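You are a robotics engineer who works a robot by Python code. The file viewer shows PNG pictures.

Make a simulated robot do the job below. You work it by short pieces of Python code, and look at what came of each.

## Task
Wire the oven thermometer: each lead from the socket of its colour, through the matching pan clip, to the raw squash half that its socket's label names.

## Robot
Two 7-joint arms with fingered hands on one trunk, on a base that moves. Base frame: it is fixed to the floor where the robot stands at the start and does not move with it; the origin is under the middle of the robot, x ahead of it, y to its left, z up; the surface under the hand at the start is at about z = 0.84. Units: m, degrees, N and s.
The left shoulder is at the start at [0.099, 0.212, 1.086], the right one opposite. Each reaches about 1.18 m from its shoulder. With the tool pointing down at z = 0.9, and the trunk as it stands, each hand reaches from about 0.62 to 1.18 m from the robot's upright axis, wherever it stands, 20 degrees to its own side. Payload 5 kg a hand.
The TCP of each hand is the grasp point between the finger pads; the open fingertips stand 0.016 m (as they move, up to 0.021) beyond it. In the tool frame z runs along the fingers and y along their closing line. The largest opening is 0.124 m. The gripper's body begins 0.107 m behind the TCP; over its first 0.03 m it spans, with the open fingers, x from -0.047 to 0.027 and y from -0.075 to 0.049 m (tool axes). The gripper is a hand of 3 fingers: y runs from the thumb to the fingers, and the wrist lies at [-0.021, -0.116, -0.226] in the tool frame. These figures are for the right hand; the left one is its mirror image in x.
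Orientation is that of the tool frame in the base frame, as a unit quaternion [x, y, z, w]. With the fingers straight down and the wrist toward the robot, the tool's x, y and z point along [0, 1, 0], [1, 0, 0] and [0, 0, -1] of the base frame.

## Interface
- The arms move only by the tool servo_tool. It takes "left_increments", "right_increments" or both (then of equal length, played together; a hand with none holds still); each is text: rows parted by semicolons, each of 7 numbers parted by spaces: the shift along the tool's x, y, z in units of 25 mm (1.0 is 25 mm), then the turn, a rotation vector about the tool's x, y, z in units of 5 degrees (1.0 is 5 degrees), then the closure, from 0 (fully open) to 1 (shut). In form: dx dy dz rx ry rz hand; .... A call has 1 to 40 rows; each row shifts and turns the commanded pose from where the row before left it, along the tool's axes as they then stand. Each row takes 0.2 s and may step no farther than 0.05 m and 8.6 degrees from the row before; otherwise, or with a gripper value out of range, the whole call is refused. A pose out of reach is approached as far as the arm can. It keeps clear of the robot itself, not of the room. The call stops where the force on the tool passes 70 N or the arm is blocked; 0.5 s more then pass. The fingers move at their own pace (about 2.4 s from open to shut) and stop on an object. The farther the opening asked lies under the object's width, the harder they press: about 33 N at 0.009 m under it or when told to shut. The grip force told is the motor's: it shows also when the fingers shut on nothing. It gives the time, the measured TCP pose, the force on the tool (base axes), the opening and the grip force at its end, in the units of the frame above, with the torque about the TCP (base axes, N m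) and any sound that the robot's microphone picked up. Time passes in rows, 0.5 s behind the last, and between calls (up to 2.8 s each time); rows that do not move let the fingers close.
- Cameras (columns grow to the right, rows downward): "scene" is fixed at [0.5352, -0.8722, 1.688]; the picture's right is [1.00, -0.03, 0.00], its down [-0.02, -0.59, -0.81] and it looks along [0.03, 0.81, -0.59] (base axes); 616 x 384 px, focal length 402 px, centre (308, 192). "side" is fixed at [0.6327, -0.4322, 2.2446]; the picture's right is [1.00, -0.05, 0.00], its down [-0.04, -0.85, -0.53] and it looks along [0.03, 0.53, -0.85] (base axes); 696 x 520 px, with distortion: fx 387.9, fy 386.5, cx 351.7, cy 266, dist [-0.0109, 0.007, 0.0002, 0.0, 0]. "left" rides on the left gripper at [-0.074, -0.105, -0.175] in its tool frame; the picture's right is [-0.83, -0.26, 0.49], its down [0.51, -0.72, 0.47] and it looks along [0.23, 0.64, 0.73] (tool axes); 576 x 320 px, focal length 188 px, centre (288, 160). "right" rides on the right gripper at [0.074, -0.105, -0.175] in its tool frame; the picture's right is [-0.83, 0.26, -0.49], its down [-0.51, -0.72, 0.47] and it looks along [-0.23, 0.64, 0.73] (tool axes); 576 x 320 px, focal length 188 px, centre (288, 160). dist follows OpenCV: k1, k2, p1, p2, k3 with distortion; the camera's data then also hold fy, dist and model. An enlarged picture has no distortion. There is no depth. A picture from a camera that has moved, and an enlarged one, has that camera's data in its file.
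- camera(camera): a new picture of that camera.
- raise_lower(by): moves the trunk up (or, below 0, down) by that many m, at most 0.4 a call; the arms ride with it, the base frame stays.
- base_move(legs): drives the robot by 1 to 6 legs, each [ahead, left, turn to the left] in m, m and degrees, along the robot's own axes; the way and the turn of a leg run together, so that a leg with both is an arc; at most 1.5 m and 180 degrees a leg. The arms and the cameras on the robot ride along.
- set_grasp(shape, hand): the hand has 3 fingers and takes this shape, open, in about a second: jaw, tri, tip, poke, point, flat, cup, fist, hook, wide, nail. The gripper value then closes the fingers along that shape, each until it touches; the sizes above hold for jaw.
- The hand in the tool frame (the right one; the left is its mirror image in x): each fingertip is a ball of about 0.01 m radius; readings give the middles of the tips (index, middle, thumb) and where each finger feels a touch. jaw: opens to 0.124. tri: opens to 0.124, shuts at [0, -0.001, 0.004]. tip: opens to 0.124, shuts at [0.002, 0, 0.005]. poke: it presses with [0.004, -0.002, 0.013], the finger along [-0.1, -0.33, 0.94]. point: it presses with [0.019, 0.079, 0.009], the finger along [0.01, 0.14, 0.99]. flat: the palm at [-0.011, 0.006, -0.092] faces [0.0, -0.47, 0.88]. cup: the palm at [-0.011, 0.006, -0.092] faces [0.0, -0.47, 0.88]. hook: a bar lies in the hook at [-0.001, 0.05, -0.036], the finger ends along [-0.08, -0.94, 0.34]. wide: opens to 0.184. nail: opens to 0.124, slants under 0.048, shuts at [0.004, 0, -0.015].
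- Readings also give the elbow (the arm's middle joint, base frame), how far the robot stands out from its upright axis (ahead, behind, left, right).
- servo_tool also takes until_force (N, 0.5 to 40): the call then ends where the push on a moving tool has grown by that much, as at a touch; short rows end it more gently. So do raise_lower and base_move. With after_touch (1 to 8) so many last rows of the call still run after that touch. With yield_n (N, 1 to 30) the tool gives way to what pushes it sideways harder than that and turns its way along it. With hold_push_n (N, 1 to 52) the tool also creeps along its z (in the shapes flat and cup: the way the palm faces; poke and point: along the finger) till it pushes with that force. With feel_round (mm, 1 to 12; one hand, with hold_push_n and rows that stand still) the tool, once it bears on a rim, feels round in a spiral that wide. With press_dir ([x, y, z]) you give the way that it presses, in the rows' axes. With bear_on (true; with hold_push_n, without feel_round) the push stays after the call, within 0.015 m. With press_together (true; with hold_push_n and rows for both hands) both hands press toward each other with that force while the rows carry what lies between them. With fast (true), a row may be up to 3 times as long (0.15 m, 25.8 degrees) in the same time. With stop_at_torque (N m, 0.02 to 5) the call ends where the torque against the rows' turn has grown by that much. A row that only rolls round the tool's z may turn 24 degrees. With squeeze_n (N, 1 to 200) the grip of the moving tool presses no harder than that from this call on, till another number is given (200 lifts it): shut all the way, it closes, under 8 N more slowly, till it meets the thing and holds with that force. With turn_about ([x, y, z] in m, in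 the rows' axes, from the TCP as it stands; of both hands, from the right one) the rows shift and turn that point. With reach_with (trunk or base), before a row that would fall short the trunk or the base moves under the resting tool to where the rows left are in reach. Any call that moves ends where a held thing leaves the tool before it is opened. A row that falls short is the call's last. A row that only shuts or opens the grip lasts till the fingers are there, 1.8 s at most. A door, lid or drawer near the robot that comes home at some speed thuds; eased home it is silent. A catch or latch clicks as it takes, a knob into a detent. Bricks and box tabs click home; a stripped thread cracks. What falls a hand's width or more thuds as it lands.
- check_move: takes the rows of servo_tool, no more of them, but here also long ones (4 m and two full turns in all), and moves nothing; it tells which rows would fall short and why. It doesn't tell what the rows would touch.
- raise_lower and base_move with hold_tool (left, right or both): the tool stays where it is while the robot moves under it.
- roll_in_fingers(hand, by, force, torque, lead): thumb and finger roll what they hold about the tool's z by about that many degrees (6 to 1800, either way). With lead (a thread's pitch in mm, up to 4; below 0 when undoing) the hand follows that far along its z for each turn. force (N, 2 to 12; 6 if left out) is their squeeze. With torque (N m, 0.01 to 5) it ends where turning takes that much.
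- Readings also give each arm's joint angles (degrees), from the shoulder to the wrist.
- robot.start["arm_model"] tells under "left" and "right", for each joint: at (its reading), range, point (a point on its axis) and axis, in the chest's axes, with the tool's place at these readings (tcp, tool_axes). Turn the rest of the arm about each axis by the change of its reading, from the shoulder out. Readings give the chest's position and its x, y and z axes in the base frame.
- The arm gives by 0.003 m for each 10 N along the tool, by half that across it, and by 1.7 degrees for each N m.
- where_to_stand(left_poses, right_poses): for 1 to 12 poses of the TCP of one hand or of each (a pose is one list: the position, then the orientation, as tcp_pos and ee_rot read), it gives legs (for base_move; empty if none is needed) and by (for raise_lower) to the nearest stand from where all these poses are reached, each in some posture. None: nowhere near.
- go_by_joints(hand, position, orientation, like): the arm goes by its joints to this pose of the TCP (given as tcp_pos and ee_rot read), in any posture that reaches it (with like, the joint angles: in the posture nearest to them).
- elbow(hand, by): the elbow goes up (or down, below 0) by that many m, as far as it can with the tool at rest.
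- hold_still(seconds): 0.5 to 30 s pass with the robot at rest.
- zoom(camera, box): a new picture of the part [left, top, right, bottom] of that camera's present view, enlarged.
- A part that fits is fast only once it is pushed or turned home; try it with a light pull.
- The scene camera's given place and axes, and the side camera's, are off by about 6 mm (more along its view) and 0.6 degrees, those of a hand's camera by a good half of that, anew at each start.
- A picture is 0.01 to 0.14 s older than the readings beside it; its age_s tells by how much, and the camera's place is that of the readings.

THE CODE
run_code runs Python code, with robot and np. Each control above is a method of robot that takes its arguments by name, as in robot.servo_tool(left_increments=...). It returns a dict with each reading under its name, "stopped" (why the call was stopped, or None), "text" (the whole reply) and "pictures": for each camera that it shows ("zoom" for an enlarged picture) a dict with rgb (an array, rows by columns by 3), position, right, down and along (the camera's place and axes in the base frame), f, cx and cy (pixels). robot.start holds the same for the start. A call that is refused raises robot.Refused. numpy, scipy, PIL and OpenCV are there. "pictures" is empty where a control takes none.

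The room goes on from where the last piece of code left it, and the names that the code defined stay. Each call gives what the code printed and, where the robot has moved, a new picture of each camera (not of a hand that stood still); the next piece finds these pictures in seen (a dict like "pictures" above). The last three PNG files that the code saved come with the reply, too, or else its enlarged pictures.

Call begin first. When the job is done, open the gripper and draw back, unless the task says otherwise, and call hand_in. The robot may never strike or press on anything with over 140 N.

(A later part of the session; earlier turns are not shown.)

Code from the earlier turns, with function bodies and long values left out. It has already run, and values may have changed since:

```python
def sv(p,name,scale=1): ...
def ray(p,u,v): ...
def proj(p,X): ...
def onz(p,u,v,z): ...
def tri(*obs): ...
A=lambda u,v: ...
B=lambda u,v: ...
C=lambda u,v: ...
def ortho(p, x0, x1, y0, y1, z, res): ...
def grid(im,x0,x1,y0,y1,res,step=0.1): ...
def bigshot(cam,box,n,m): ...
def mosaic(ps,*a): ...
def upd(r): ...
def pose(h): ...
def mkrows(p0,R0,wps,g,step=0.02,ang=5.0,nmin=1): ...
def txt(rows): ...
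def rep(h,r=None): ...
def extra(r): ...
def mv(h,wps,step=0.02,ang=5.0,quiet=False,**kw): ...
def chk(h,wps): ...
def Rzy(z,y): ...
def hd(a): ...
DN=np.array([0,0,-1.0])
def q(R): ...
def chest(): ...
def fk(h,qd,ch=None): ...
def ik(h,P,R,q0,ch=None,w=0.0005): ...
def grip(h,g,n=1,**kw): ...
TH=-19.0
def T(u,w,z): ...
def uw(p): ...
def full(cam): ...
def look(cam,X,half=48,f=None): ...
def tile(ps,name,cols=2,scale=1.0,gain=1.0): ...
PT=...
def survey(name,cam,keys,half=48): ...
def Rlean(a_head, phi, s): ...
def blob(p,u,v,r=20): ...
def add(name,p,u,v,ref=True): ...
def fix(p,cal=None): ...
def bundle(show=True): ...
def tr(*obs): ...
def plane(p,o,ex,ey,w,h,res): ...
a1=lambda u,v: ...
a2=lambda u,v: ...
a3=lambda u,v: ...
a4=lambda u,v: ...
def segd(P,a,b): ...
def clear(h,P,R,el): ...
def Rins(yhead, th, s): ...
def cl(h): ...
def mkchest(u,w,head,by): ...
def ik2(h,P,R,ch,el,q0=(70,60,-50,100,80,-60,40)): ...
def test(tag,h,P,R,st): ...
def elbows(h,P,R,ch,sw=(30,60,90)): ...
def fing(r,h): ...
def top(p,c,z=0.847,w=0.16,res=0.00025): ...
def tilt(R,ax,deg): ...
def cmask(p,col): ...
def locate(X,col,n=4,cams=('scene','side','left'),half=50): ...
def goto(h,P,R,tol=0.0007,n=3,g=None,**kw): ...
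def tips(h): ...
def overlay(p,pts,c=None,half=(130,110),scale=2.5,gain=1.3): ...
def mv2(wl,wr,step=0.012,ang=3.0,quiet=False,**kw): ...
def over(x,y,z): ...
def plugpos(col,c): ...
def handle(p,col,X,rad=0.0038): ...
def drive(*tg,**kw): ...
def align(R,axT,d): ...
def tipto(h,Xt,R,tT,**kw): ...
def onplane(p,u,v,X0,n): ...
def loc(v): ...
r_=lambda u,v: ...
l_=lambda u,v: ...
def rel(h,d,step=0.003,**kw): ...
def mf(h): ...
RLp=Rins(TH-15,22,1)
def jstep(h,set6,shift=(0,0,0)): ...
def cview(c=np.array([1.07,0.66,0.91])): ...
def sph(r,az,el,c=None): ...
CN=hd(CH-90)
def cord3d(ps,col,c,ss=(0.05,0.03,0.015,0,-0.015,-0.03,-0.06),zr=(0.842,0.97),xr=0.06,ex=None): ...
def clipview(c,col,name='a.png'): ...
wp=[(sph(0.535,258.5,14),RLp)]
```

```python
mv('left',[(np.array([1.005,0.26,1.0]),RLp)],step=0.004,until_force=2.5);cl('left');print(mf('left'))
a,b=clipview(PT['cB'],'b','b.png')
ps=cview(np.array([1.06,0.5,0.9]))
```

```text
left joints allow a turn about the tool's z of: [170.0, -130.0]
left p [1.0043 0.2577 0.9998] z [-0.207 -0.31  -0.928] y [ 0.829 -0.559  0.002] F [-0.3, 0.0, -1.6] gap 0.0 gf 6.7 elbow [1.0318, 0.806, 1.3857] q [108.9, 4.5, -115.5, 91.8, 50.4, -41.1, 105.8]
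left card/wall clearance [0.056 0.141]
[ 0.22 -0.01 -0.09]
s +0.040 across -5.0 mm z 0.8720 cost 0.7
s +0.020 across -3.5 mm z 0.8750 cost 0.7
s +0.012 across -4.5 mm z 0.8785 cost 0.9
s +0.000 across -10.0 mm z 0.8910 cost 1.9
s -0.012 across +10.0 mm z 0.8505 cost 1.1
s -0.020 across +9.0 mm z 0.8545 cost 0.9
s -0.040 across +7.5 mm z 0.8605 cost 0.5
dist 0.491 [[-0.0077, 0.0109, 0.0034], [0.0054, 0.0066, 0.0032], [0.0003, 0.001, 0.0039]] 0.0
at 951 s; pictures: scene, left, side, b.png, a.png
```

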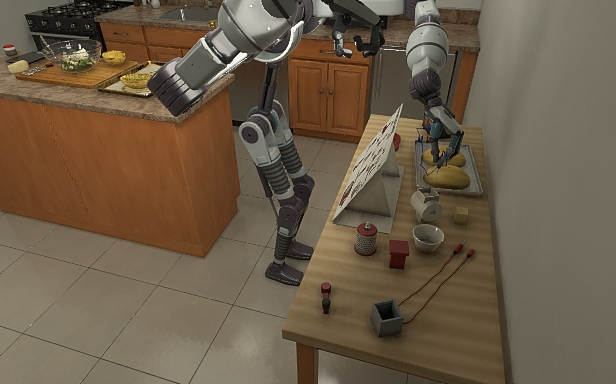

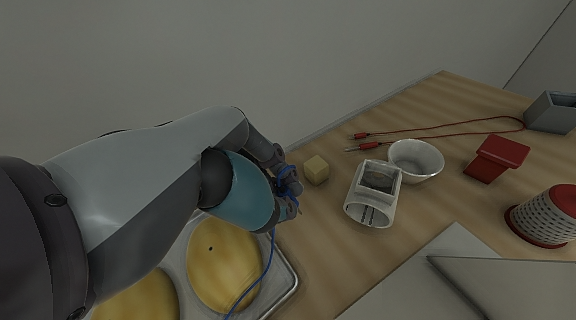

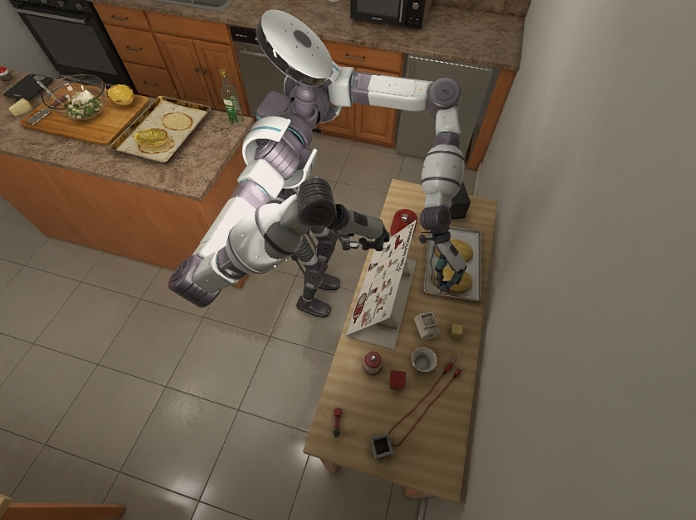

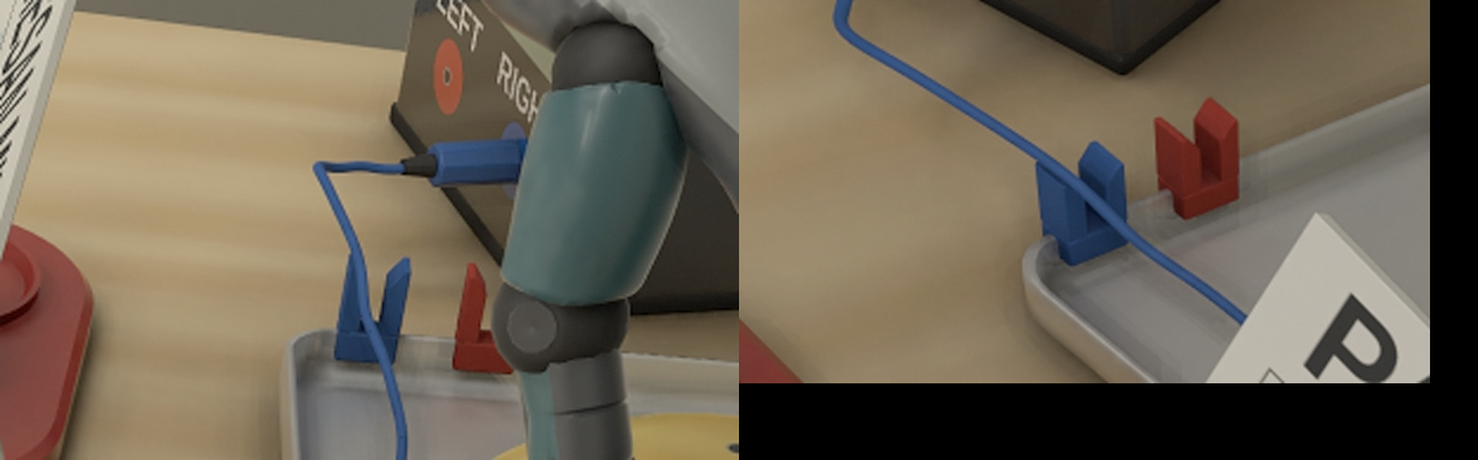

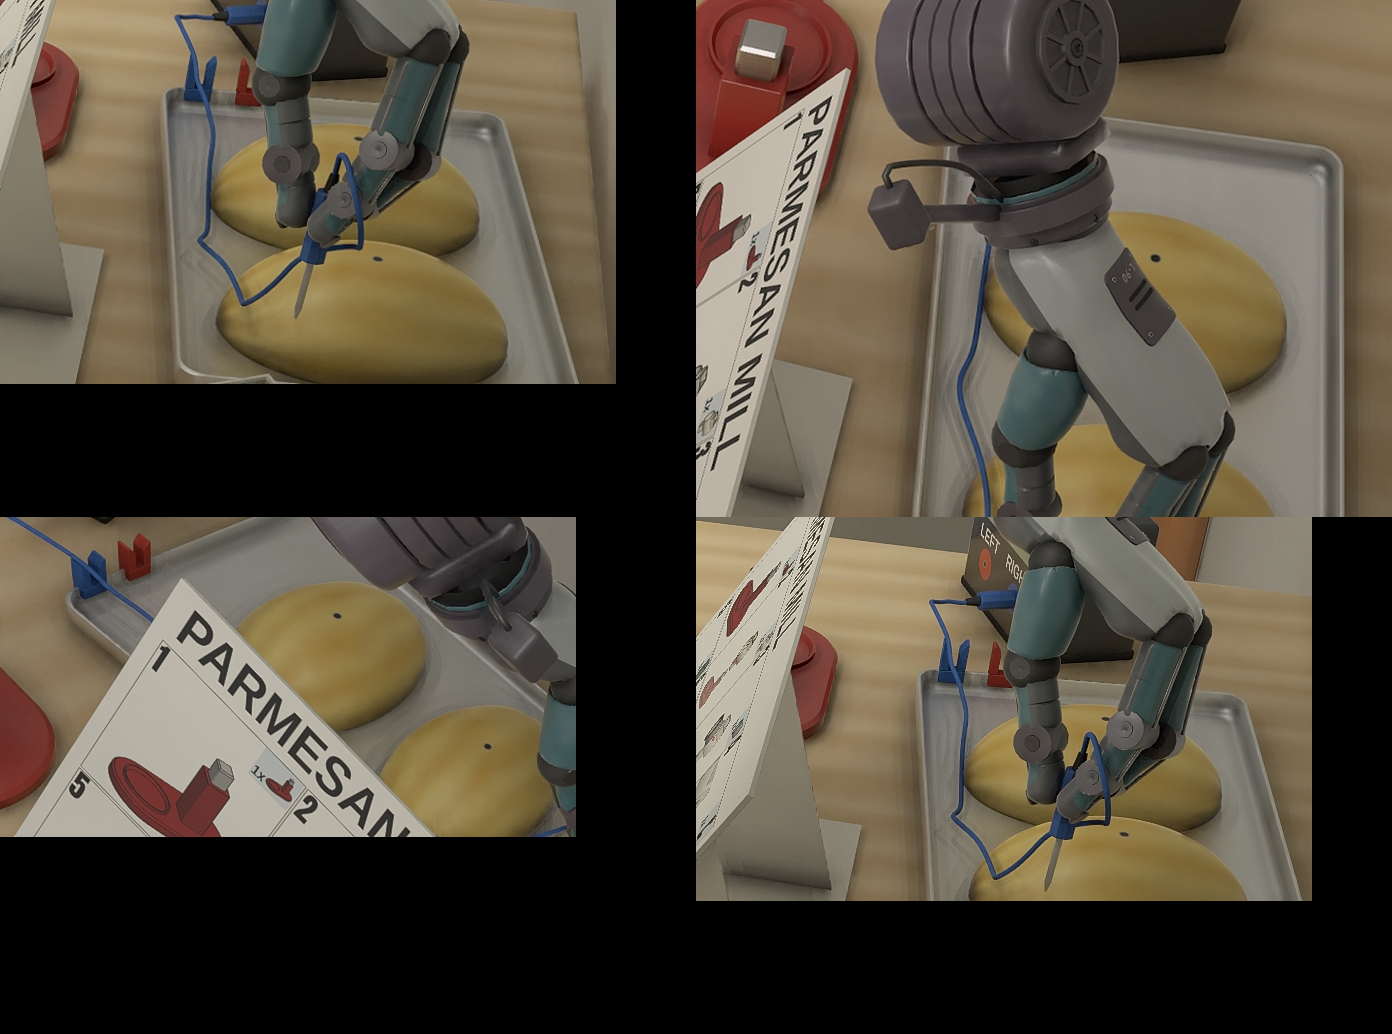

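```python
PL,RLc=pose('left')
Xn=PL+[-0.005,0,-0.03]
pn=[look('scene',Xn,26),look('side',Xn,29),look('left',Xn,40),look('right',Xn,26)]
tile(pn,'a.png',2,1.0,1.3)
print([p['rgb'].shape for p in pn])
```

```text
[(384, 616, 3), (517, 696, 3), (320, 576, 3), (320, 576, 3)]
at 951 s; pictures: a.png
```

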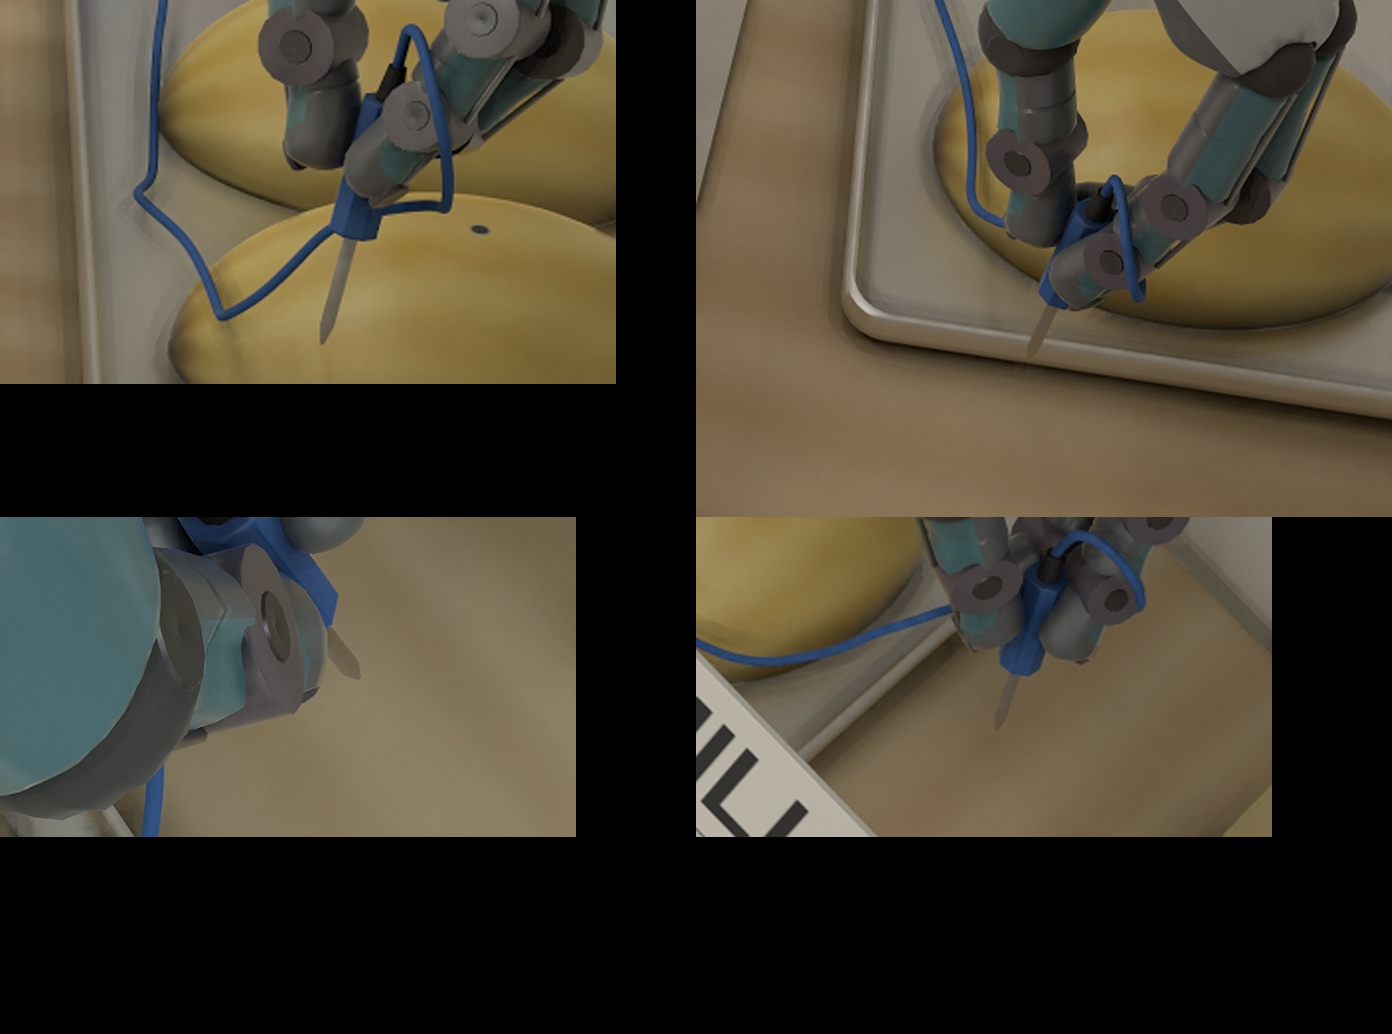

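```python
tip_,e1=tr((pn[0],322,345),(pn[1],1029-696,358),(pn[2],359,679-517),(pn[3],997-696,731-517))
rear,e2=tr((pn[0],398,66),(pn[1],1106-696,196),(pn[3],1055-696,556-517))
front,e3=tr((pn[0],352,234),(pn[1],1053-696,302),(pn[3],1020-696,666-517))
print(tip_,e1,rear,e2,front,e3,np.linalg.norm(tip_-rear),np.linalg.norm(tip_-front))
ax=(tip_-rear)/np.linalg.norm(tip_-rear);print(ax,np.degrees(np.arccos(-ax[2])))
tipT=RLc.T@(tip_-PL);axT=RLc.T@ax;print(tipT,axT)
for yh in (-15,-30,-45,-60):
    R_=align(Rins(TH+yh,22,1),axT,DN)
    for nm,X in (('hR',PT['hR']+[0,0,-0.03]),('far',np.array([1.02,0.22,0.90]))):
        P_=X-R_@tipT
        test('%d %s'%(yh,nm),'left',P_,R_,(0.88,0.2,-19,0.26))
```

```text
[1.002  0.24   0.9368] [0.5 1.2 1.9 1.8] [1.0124 0.2544 1.0182] [0.9 1.  0.9] [1.0051 0.2452 0.9691] [1.3 1.2 0.9] 0.08322985602628036 0.032792835143399
[-0.125  -0.1728 -0.977 ] 12.313663642139804
[0.0087 0.0079 0.0642] [ 0.1652 -0.0074  0.9862]
-15 hR (0.88, 0.2, -19, 0.26) D 0.69 [ 110.   10. -124.   92.   50.  -41.   99.] err 0.000 margin 23 el [1.14 0.7  1.39] clear [0.05  0.101]
-15 hR (0.88, 0.2, -19, 0.26) D 0.69 [ 90.  17. -98.  92.  43. -57.  78.] err 0.000 margin 40 el [1.2  0.68 1.24] clear [0.05  0.101]
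-15 far (0.88, 0.2, -19, 0.26) D 0.75 [ 110.   -6. -121.   81.   59.  -45.   98.] err 0.000 margin 17 el [1.01 0.69 1.39] clear [0.042 0.125]
-15 far (0.88, 0.2, -19, 0.26) D 0.75 [ 93.   0. -98.  81.  46. -61.  83.] err 0.000 margin 23 el [1.06 0.69 1.26] clear [0.038 0.125]
-30 hR (0.88, 0.2, -19, 0.26) D 0.70 [ 110.   11. -124.   90.   58.  -29.   78.] err 0.000 margin 23 el [1.16 0.7  1.39] clear [0.051 0.103]
-30 hR (0.88, 0.2, -19, 0.26) D 0.70 [ 90.  19. -97.  90.  53. -48.  58.] err 0.000 margin 42 el [1.21 0.68 1.24] clear [0.051 0.103]
-30 far (0.88, 0.2, -19, 0.26) D 0.75 [ 110.   -4. -121.   80.   65.  -34.   79.] err 0.000 margin 19 el [1.03 0.7  1.39] clear [0.042 0.127]
-30 far (0.88, 0.2, -19, 0.26) D 0.75 [ 93.   2. -97.  80.  53. -52.  64.] err 0.000 margin 25 el [1.08 0.7  1.26] clear [0.042 0.127]
-45 hR (0.88, 0.2, -19, 0.26) D 0.73 [ 109.   12. -124.   85.   82.  -21.   41.] err 0.000 margin 23 el [1.16 0.7  1.38] clear [0.061 0.108]
-45 hR (0.88, 0.2, -19, 0.26) D 0.73 [ 90.  19. -96.  85.  69. -41.  31.] err 0.000 margin 42 el [1.21 0.68 1.24] clear [0.061 0.108]
-45 far (0.88, 0.2, -19, 0.26) D 0.77 [ 109.   -3. -121.   76.   83.  -26.   48.] err 0.000 margin 20 el [1.04 0.7  1.38] clear [0.05  0.133]
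-45 far (0.88, 0.2, -19, 0.26) D 0.77 [ 93.   3. -97.  76.  67. -44.  40.] err 0.000 margin 26 el [1.08 0.7  1.26] clear [0.05  0.133]
-60 hR (0.88, 0.2, -19, 0.26) D 0.76 [ 108.   11. -124.   79.  120.  -22.   -8.] err 0.000 margin 23 el [1.16 0.7  1.37] clear [0.079 0.117]
-60 hR (0.88, 0.2, -19, 0.26) D 0.76 [ 90.  18. -96.  79.  89. -41.   2.] err 0.000 margin 41 el [1.2  0.68 1.24] clear [0.079 0.117]
-60 far (0.88, 0.2, -19, 0.26) D 0.79 [ 108.   -3. -121.   70.  115.  -25.    5.] err 0.000 margin 20 el [1.03 0.7  1.38] clear [0.064 0.141]
-60 far (0.88, 0.2, -19, 0.26) D 0.79 [ 93.   2. -96.  70.  86. -42.  11.] err 0.000 margin 25 el [1.07 0.7  1.26] clear [0.064 0.141]
at 951 s; pictures: none, as the robot has not moved
```

```python
RI=align(Rins(TH-45,22,1),axT,DN)
wp=[(np.array([1.0,0.225,1.0]),RLp),(np.array([1.005,0.215,0.995]),RI)]
print(chk('left',wp)['text'])
mv('left',wp,step=0.004,ang=1.5,until_force=2.5);cl('left');print(mf('left'))
a,b=clipview(PT['cB'],'b','b.png')
ps=cview(np.array([1.06,0.5,0.9]))
```

```text
every row is in reach
left fingertips at the last pose, as now bent (base frame): [[0.997, 0.198, 0.992], [1.018, 0.217, 0.99], [1.003, 0.223, 0.992]]
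left joints allow a turn about the tool's z of: [90.0, -100.0]
left p [1.0053 0.2152 0.9948] z [-0.15  -0.077 -0.986] y [ 0.437 -0.9    0.004] F [0.8, 0.1, -0.3] gap 0.0 gf 7.2 elbow [1.0091, 0.7607, 1.371] q [107.3, -1.5, -113.4, 77.5, 78.4, -33.1, 48.8]
left card/wall clearance [0.066 0.14 ]
[ 0.35  0.25 -0.28]
s +0.040 across +2.0 mm z 0.8655 cost 0.7
s +0.020 across +2.0 mm z 0.8710 cost 0.7
s +0.012 across +1.0 mm z 0.8745 cost 0.7
s +0.000 across +17.0 mm z 0.8485 cost 1.2
s -0.012 across +14.0 mm z 0.8560 cost 0.6
s -0.020 across +13.5 mm z 0.8590 cost 0.5
s -0.040 across +15.0 mm z 0.8615 cost 0.6
dist 0.53 [[-0.0075, 0.0111, 0.0037], [0.0054, 0.0067, 0.0025], [0.0002, 0.0017, 0.0039]] 0.0
at 959 s; pictures: scene, left, side, b.png, a.png
```

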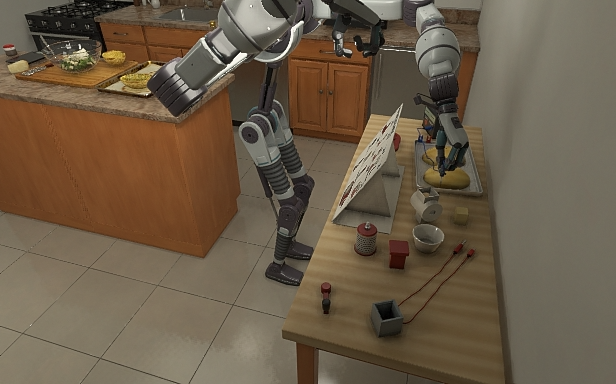

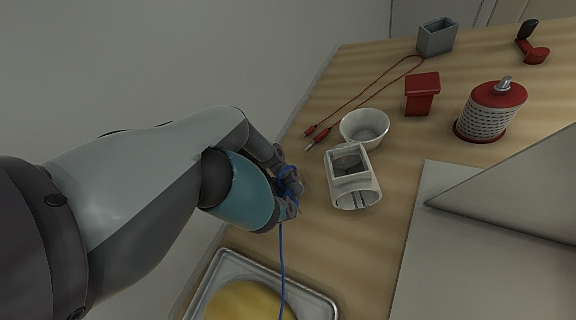

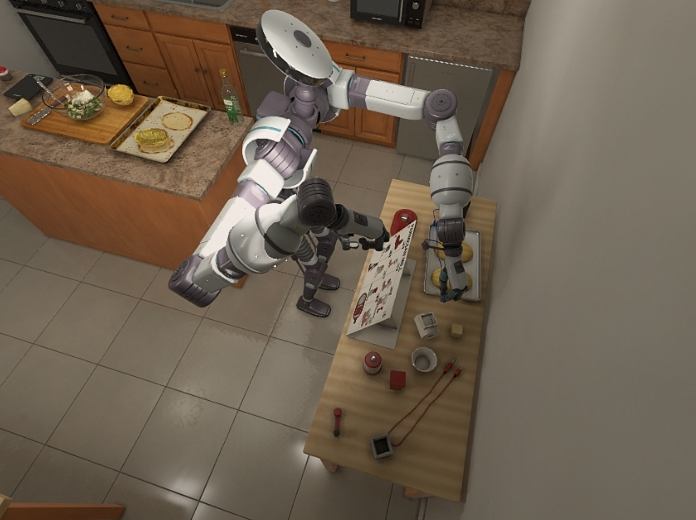

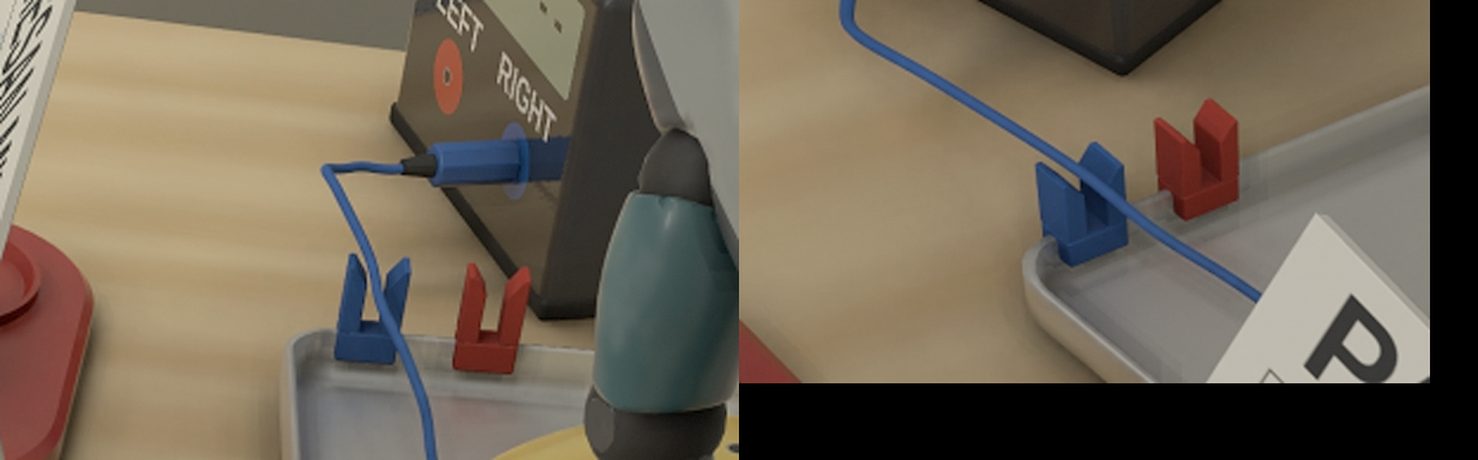

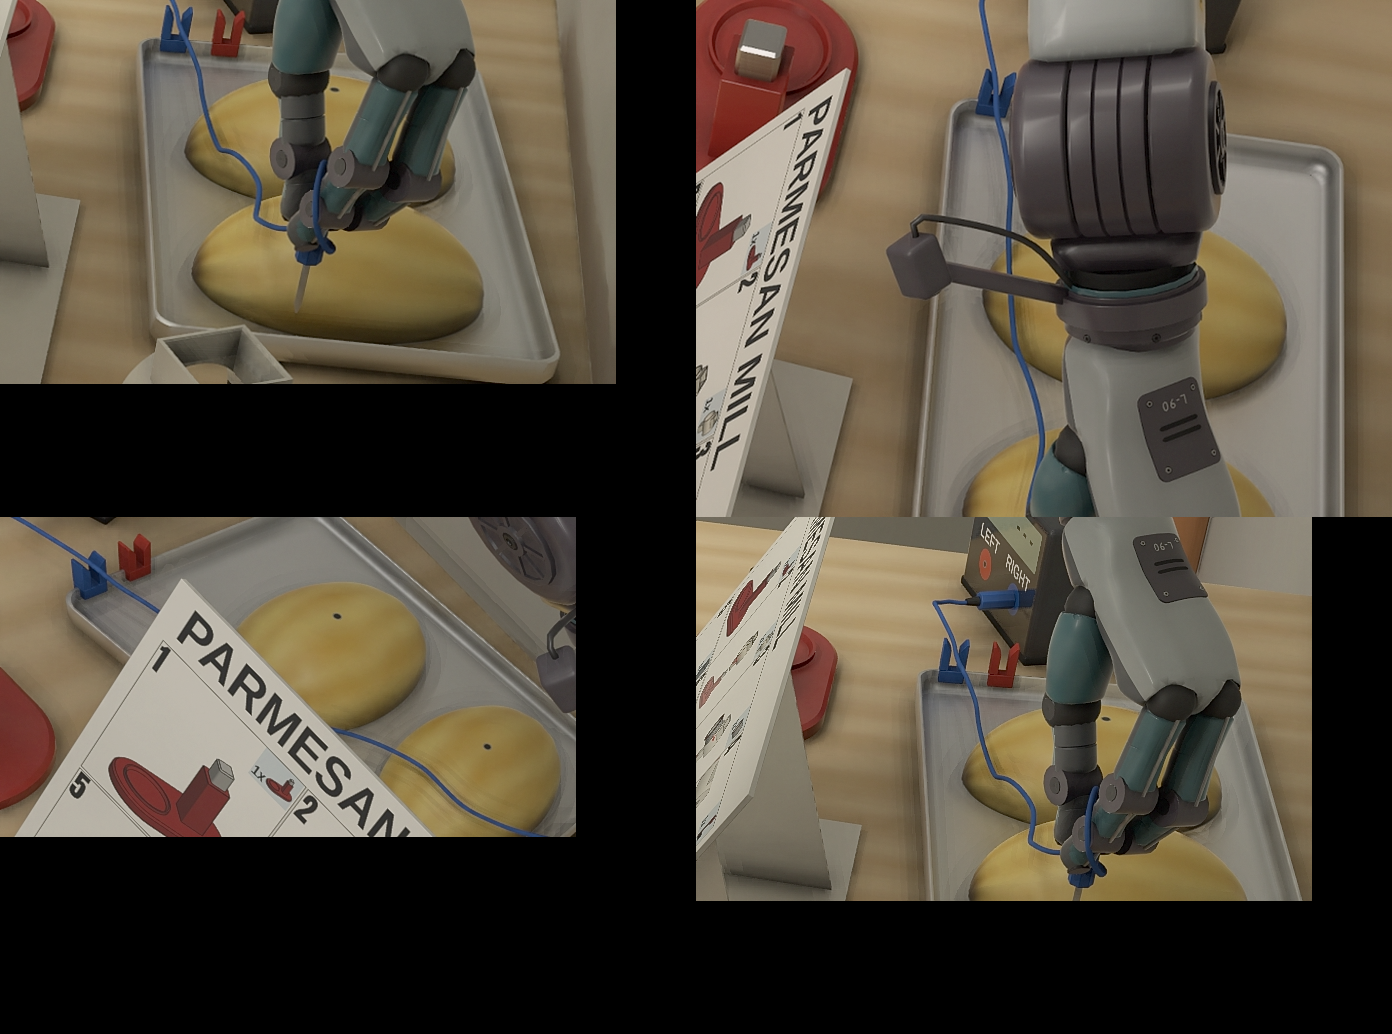

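```python
mv('left',[(np.array([1.008,0.212,0.968]),RI)],step=0.003,ang=1.5,until_force=2.5);cl('left');print(mf('left'))
a,b=clipview(PT['cB'],'b','b.png')
c_=look('side',PT['cB'],29);d_=look('scene',PT['cB'],14)
tile([c_,d_],'a.png',2,1.0,1.4)
```

```text
left joints allow a turn about the tool's z of: [90.0, -100.0]
left p [1.0074 0.2121 0.9688] z [-0.144 -0.076 -0.987] y [ 0.437 -0.9    0.006] F [0.1, 0.8, -0.3] gap 0.0 gf 7.0 elbow [1.0104, 0.7623, 1.3307] q [102.6, -1.3, -110.4, 75.7, 73.7, -35.1, 47.7]
left card/wall clearance [0.049 0.137]
[-0.12  0.21 -0.27]
s +0.040 across -4.5 mm z 0.8720 cost 0.7
s +0.020 across -4.0 mm z 0.8765 cost 0.9
s +0.012 across -5.0 mm z 0.8805 cost 1.2
s +0.000 across +15.5 mm z 0.8425 cost 2.0
s -0.012 across +11.5 mm z 0.8525 cost 1.0
s -0.020 across +10.5 mm z 0.8560 cost 0.7
s -0.040 across +10.0 mm z 0.8615 cost 0.5
at 962 s; pictures: scene, left, side, b.png, a.png
```

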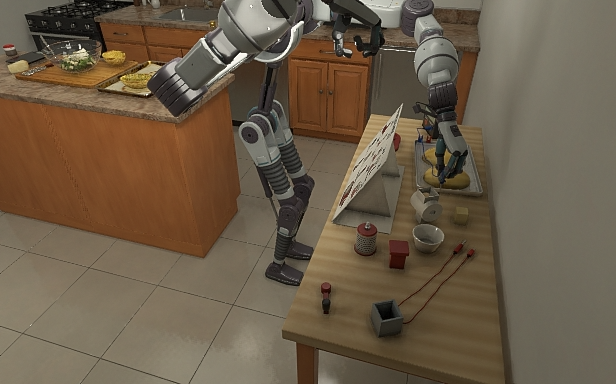

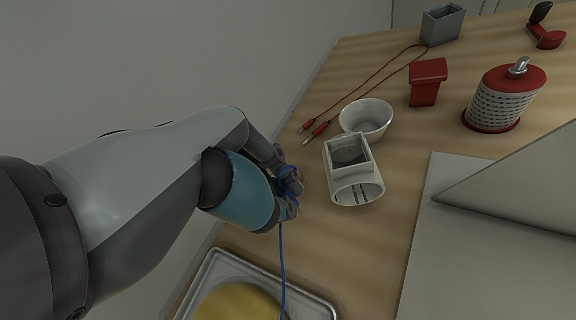

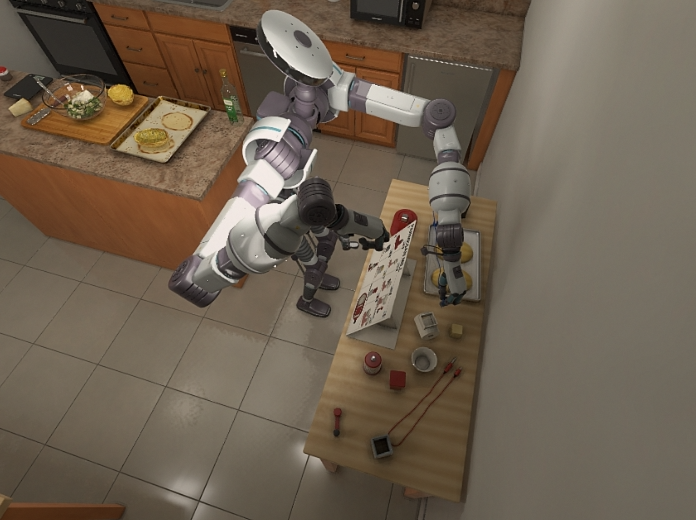

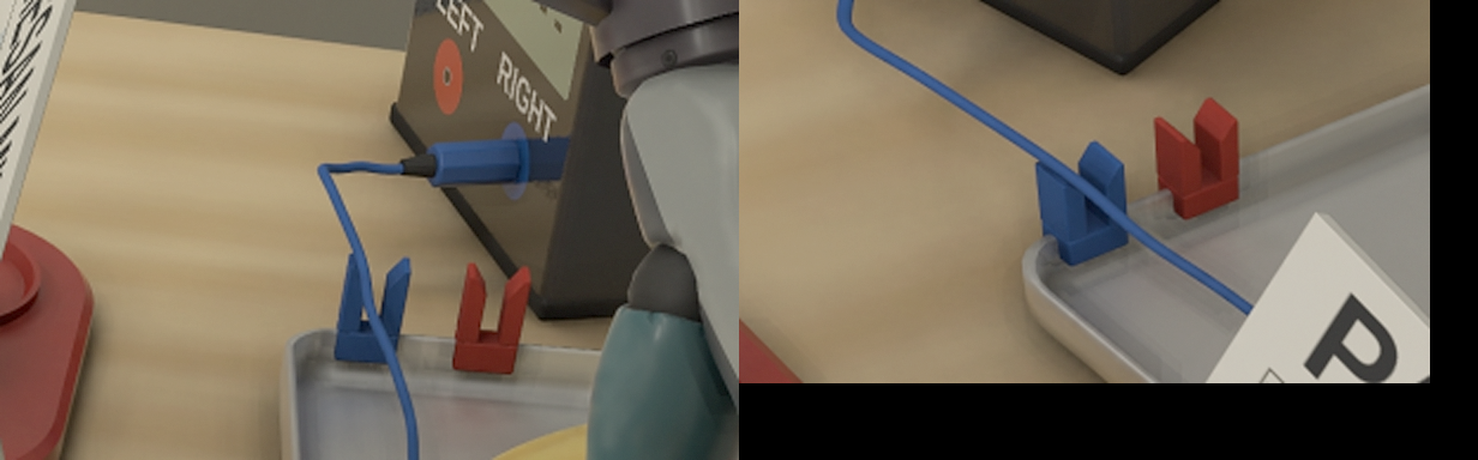

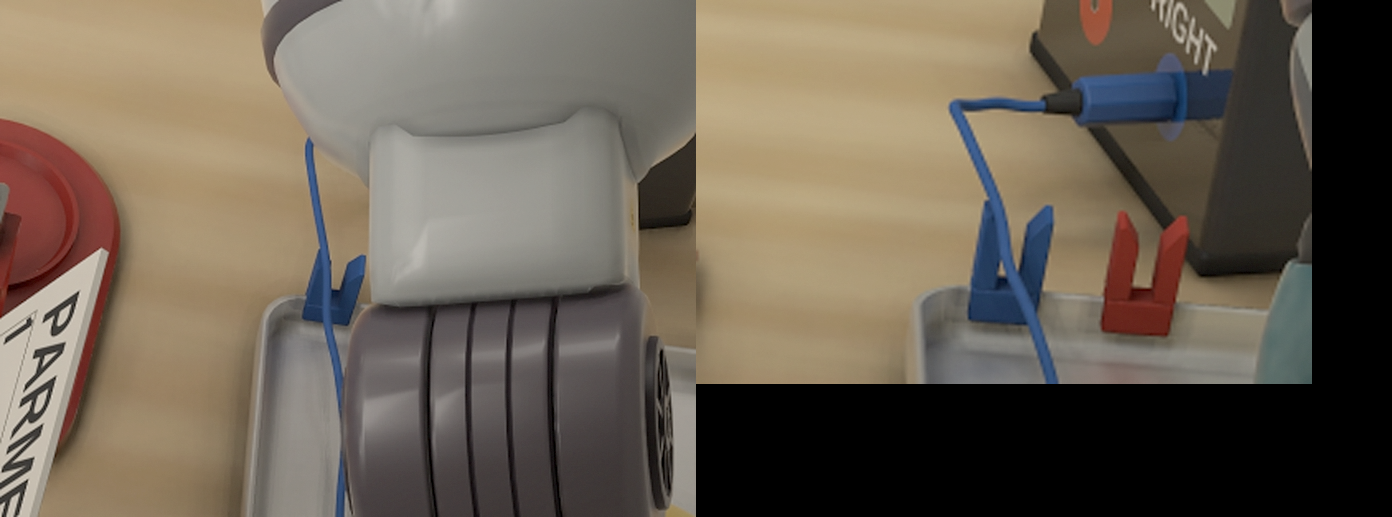

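```python
Ph=PT['hR']+[0,0,0.022]-RI@tipT;print(Ph)
mv('left',[(np.array([1.03,0.215,0.995]),RI),(np.array([1.075,0.25,0.995]),RI),(np.array([1.09,0.30,0.995]),RI)],step=0.004,ang=1.5,until_force=2.5);cl('left');print(mf('left'))
a,b=clipview(PT['cB'],'b','b.png')
ps=cview(np.array([1.06,0.5,0.9]))
```

```text
[1.0909 0.3657 0.9865]
left joints allow a turn about the tool's z of: [90.0, -140.0]
left p [1.0895 0.3003 0.9936] z [-0.143 -0.088 -0.986] y [ 0.439 -0.898  0.017] F [-0.4, 0.6, -0.4] gap 0.0 gf 6.7 elbow [1.0406, 0.8509, 1.3497] q [104.0, 10.3, -108.9, 80.2, 80.6, -34.1, 35.9]
left card/wall clearance [0.101 0.089]
[-0.29  0.06 -0.33]
s +0.040 across -7.5 mm z 0.8700 cost 0.7
s +0.020 across -7.0 mm z 0.8745 cost 0.7
s +0.012 across -8.0 mm z 0.8780 cost 0.9
s +0.000 across -10.5 mm z 0.8860 cost 1.5
s -0.012 across +10.0 mm z 0.8485 cost 0.6
s -0.020 across +9.0 mm z 0.8530 cost 0.6
s -0.040 across +9.5 mm z 0.8565 cost 0.5
dist 0.439 [[-0.0078, 0.0104, 0.0033], [0.0046, 0.0069, 0.0031], [-0.0003, 0.0008, 0.0036]] 0.0
at 971 s; pictures: scene, left, side, b.png, a.png
```

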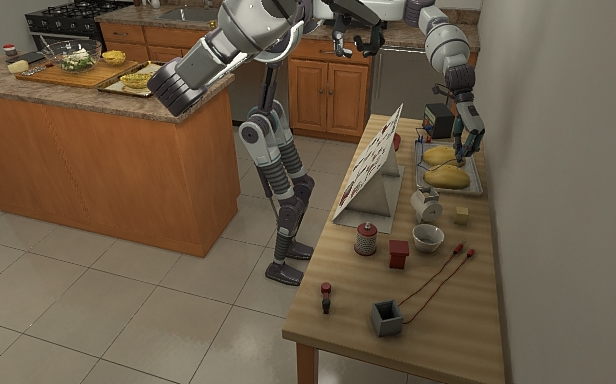

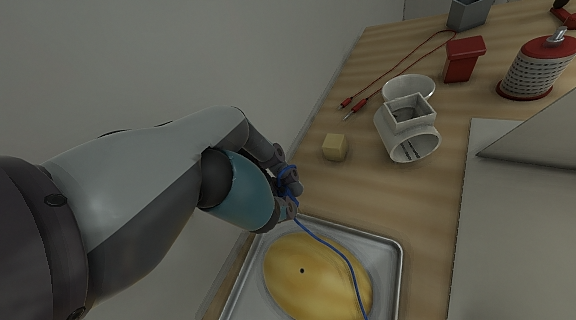

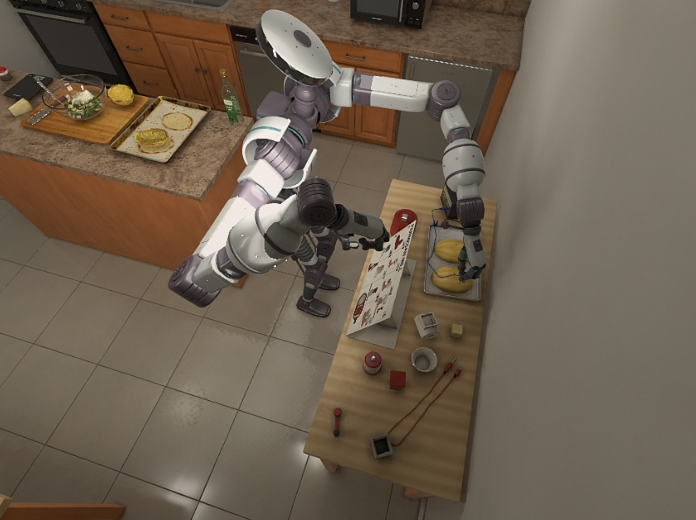

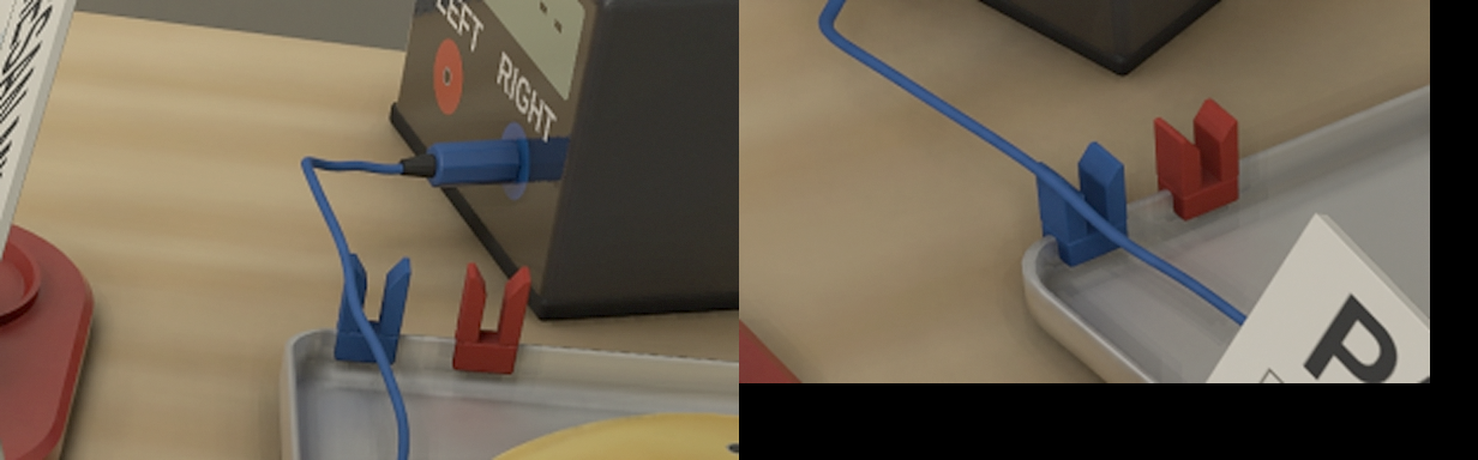

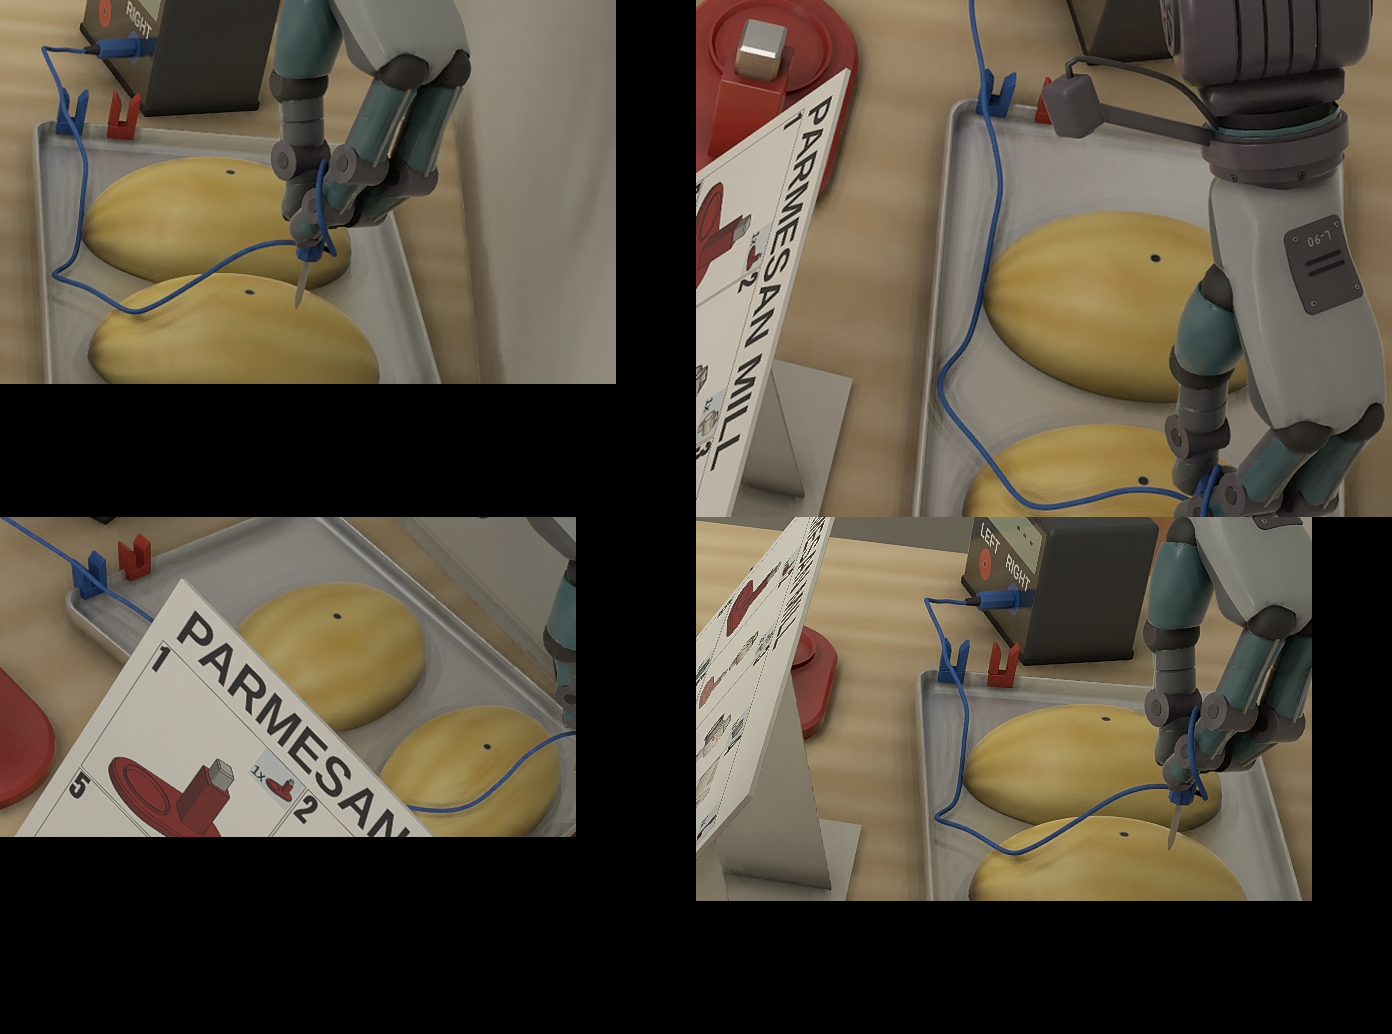

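```python
c0=PT['cB']
p3=[look('scene',c0,40),look('side',c0,40),look('right',c0,40)]
o=cord3d(p3,'b',c0,ss=(0.07,0.06,0.05,0.04,0.03,0.02,-0.015,-0.02,-0.03,-0.04,-0.05,-0.06,-0.08),xr=0.04)
print('scene+side');o=cord3d(p3[:2],'b',c0,ss=(0.05,0.03,-0.03,-0.05),xr=0.04)
print('side+right');o=cord3d(p3[1:],'b',c0,ss=(0.05,0.03,-0.03,-0.05),xr=0.04)
ims=[overlay(p,[(np.array([c0[0],c0[1],z])+a*CN,0) for z in (0.866,0.889) for a in(-0.007,0.007)],half=(110,100),scale=2.0)[0] for p in p3]
tile(ims,'a.png',3)
```

```text
s +0.070 across -9.5 mm z 0.8780 cost 1.0
s +0.060 across -18.0 mm z 0.8815 cost 0.9
s +0.050 across -18.5 mm z 0.8845 cost 1.2
s +0.040 across -17.5 mm z 0.8855 cost 1.2
s +0.030 across -16.0 mm z 0.8855 cost 1.2
s +0.020 across -13.5 mm z 0.8850 cost 1.2
s -0.015 across +7.0 mm z 0.8520 cost 3.4
s -0.020 across +7.0 mm z 0.8540 cost 2.9
s -0.030 across +5.0 mm z 0.8600 cost 1.9
s -0.040 across +5.0 mm z 0.8645 cost 1.0
s -0.050 across +5.5 mm z 0.8665 cost 1.1
s -0.060 across +2.0 mm z 0.8760 cost 4.4
s -0.080 across -16.5 mm z 0.9210 cost 9.5
scene+side
s +0.050 across -19.0 mm z 0.8875 cost 0.8
s +0.030 across -17.5 mm z 0.8900 cost 0.8
s -0.030 across -16.0 mm z 0.9270 cost 0.9
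s -0.050 across +5.0 mm z 0.8690 cost 0.6
side+right
s +0.050 across -19.0 mm z 0.8840 cost 0.7
s +0.030 across -16.0 mm z 0.8845 cost 0.7
s -0.030 across +0.0 mm z 0.8690 cost 0.6
s -0.050 across +4.5 mm z 0.8675 cost 1.1
at 971 s; pictures: a.png
```

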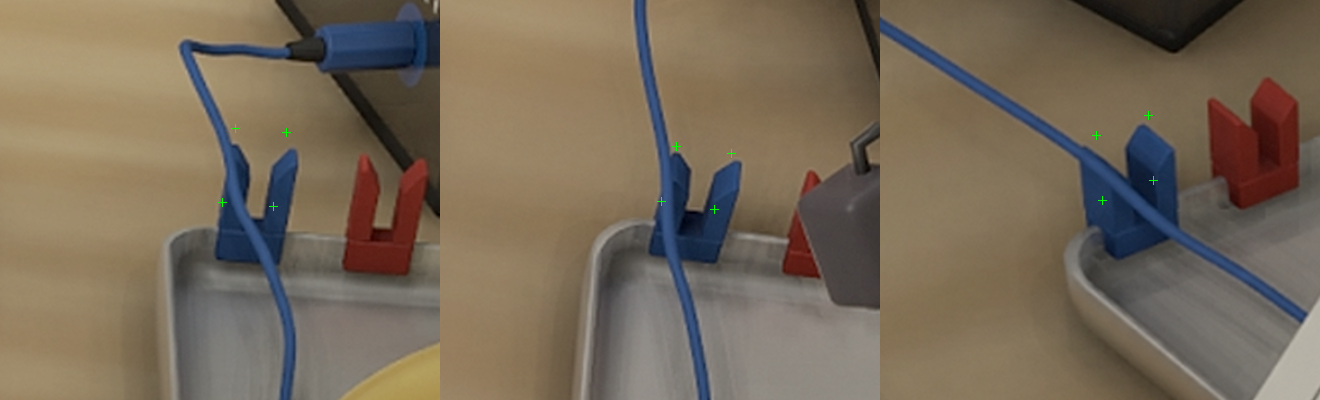

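```python
goto('left',Ph,RI,step=0.004,ang=1.5,n=2);cl('left');print(mf('left'))
PL,RLc=pose('left')
Xn=PT['hR']+[0,0,0.03]
pn=[look('scene',Xn,26),look('side',Xn,29),look('left',PT['hR']+[0,0,0.01],40),look('right',Xn,26)]
tile(pn,'a.png',2,1.0,1.3)
```

```text
left p [1.0911 0.3657 0.9856] z [-0.149 -0.071 -0.986] y [ 0.432 -0.902 -0.001] F [-0.7, -0.1, -0.2] gap 0.0 gf 6.7 elbow [1.0506, 0.9111, 1.3578] q [105.4, 17.3, -111.1, 88.2, 78.8, -33.0, 37.2]
left card/wall clearance [0.083 0.108]
[ 0.11  0.08 -0.12]
at 977 s; pictures: scene, left, side, a.png
```

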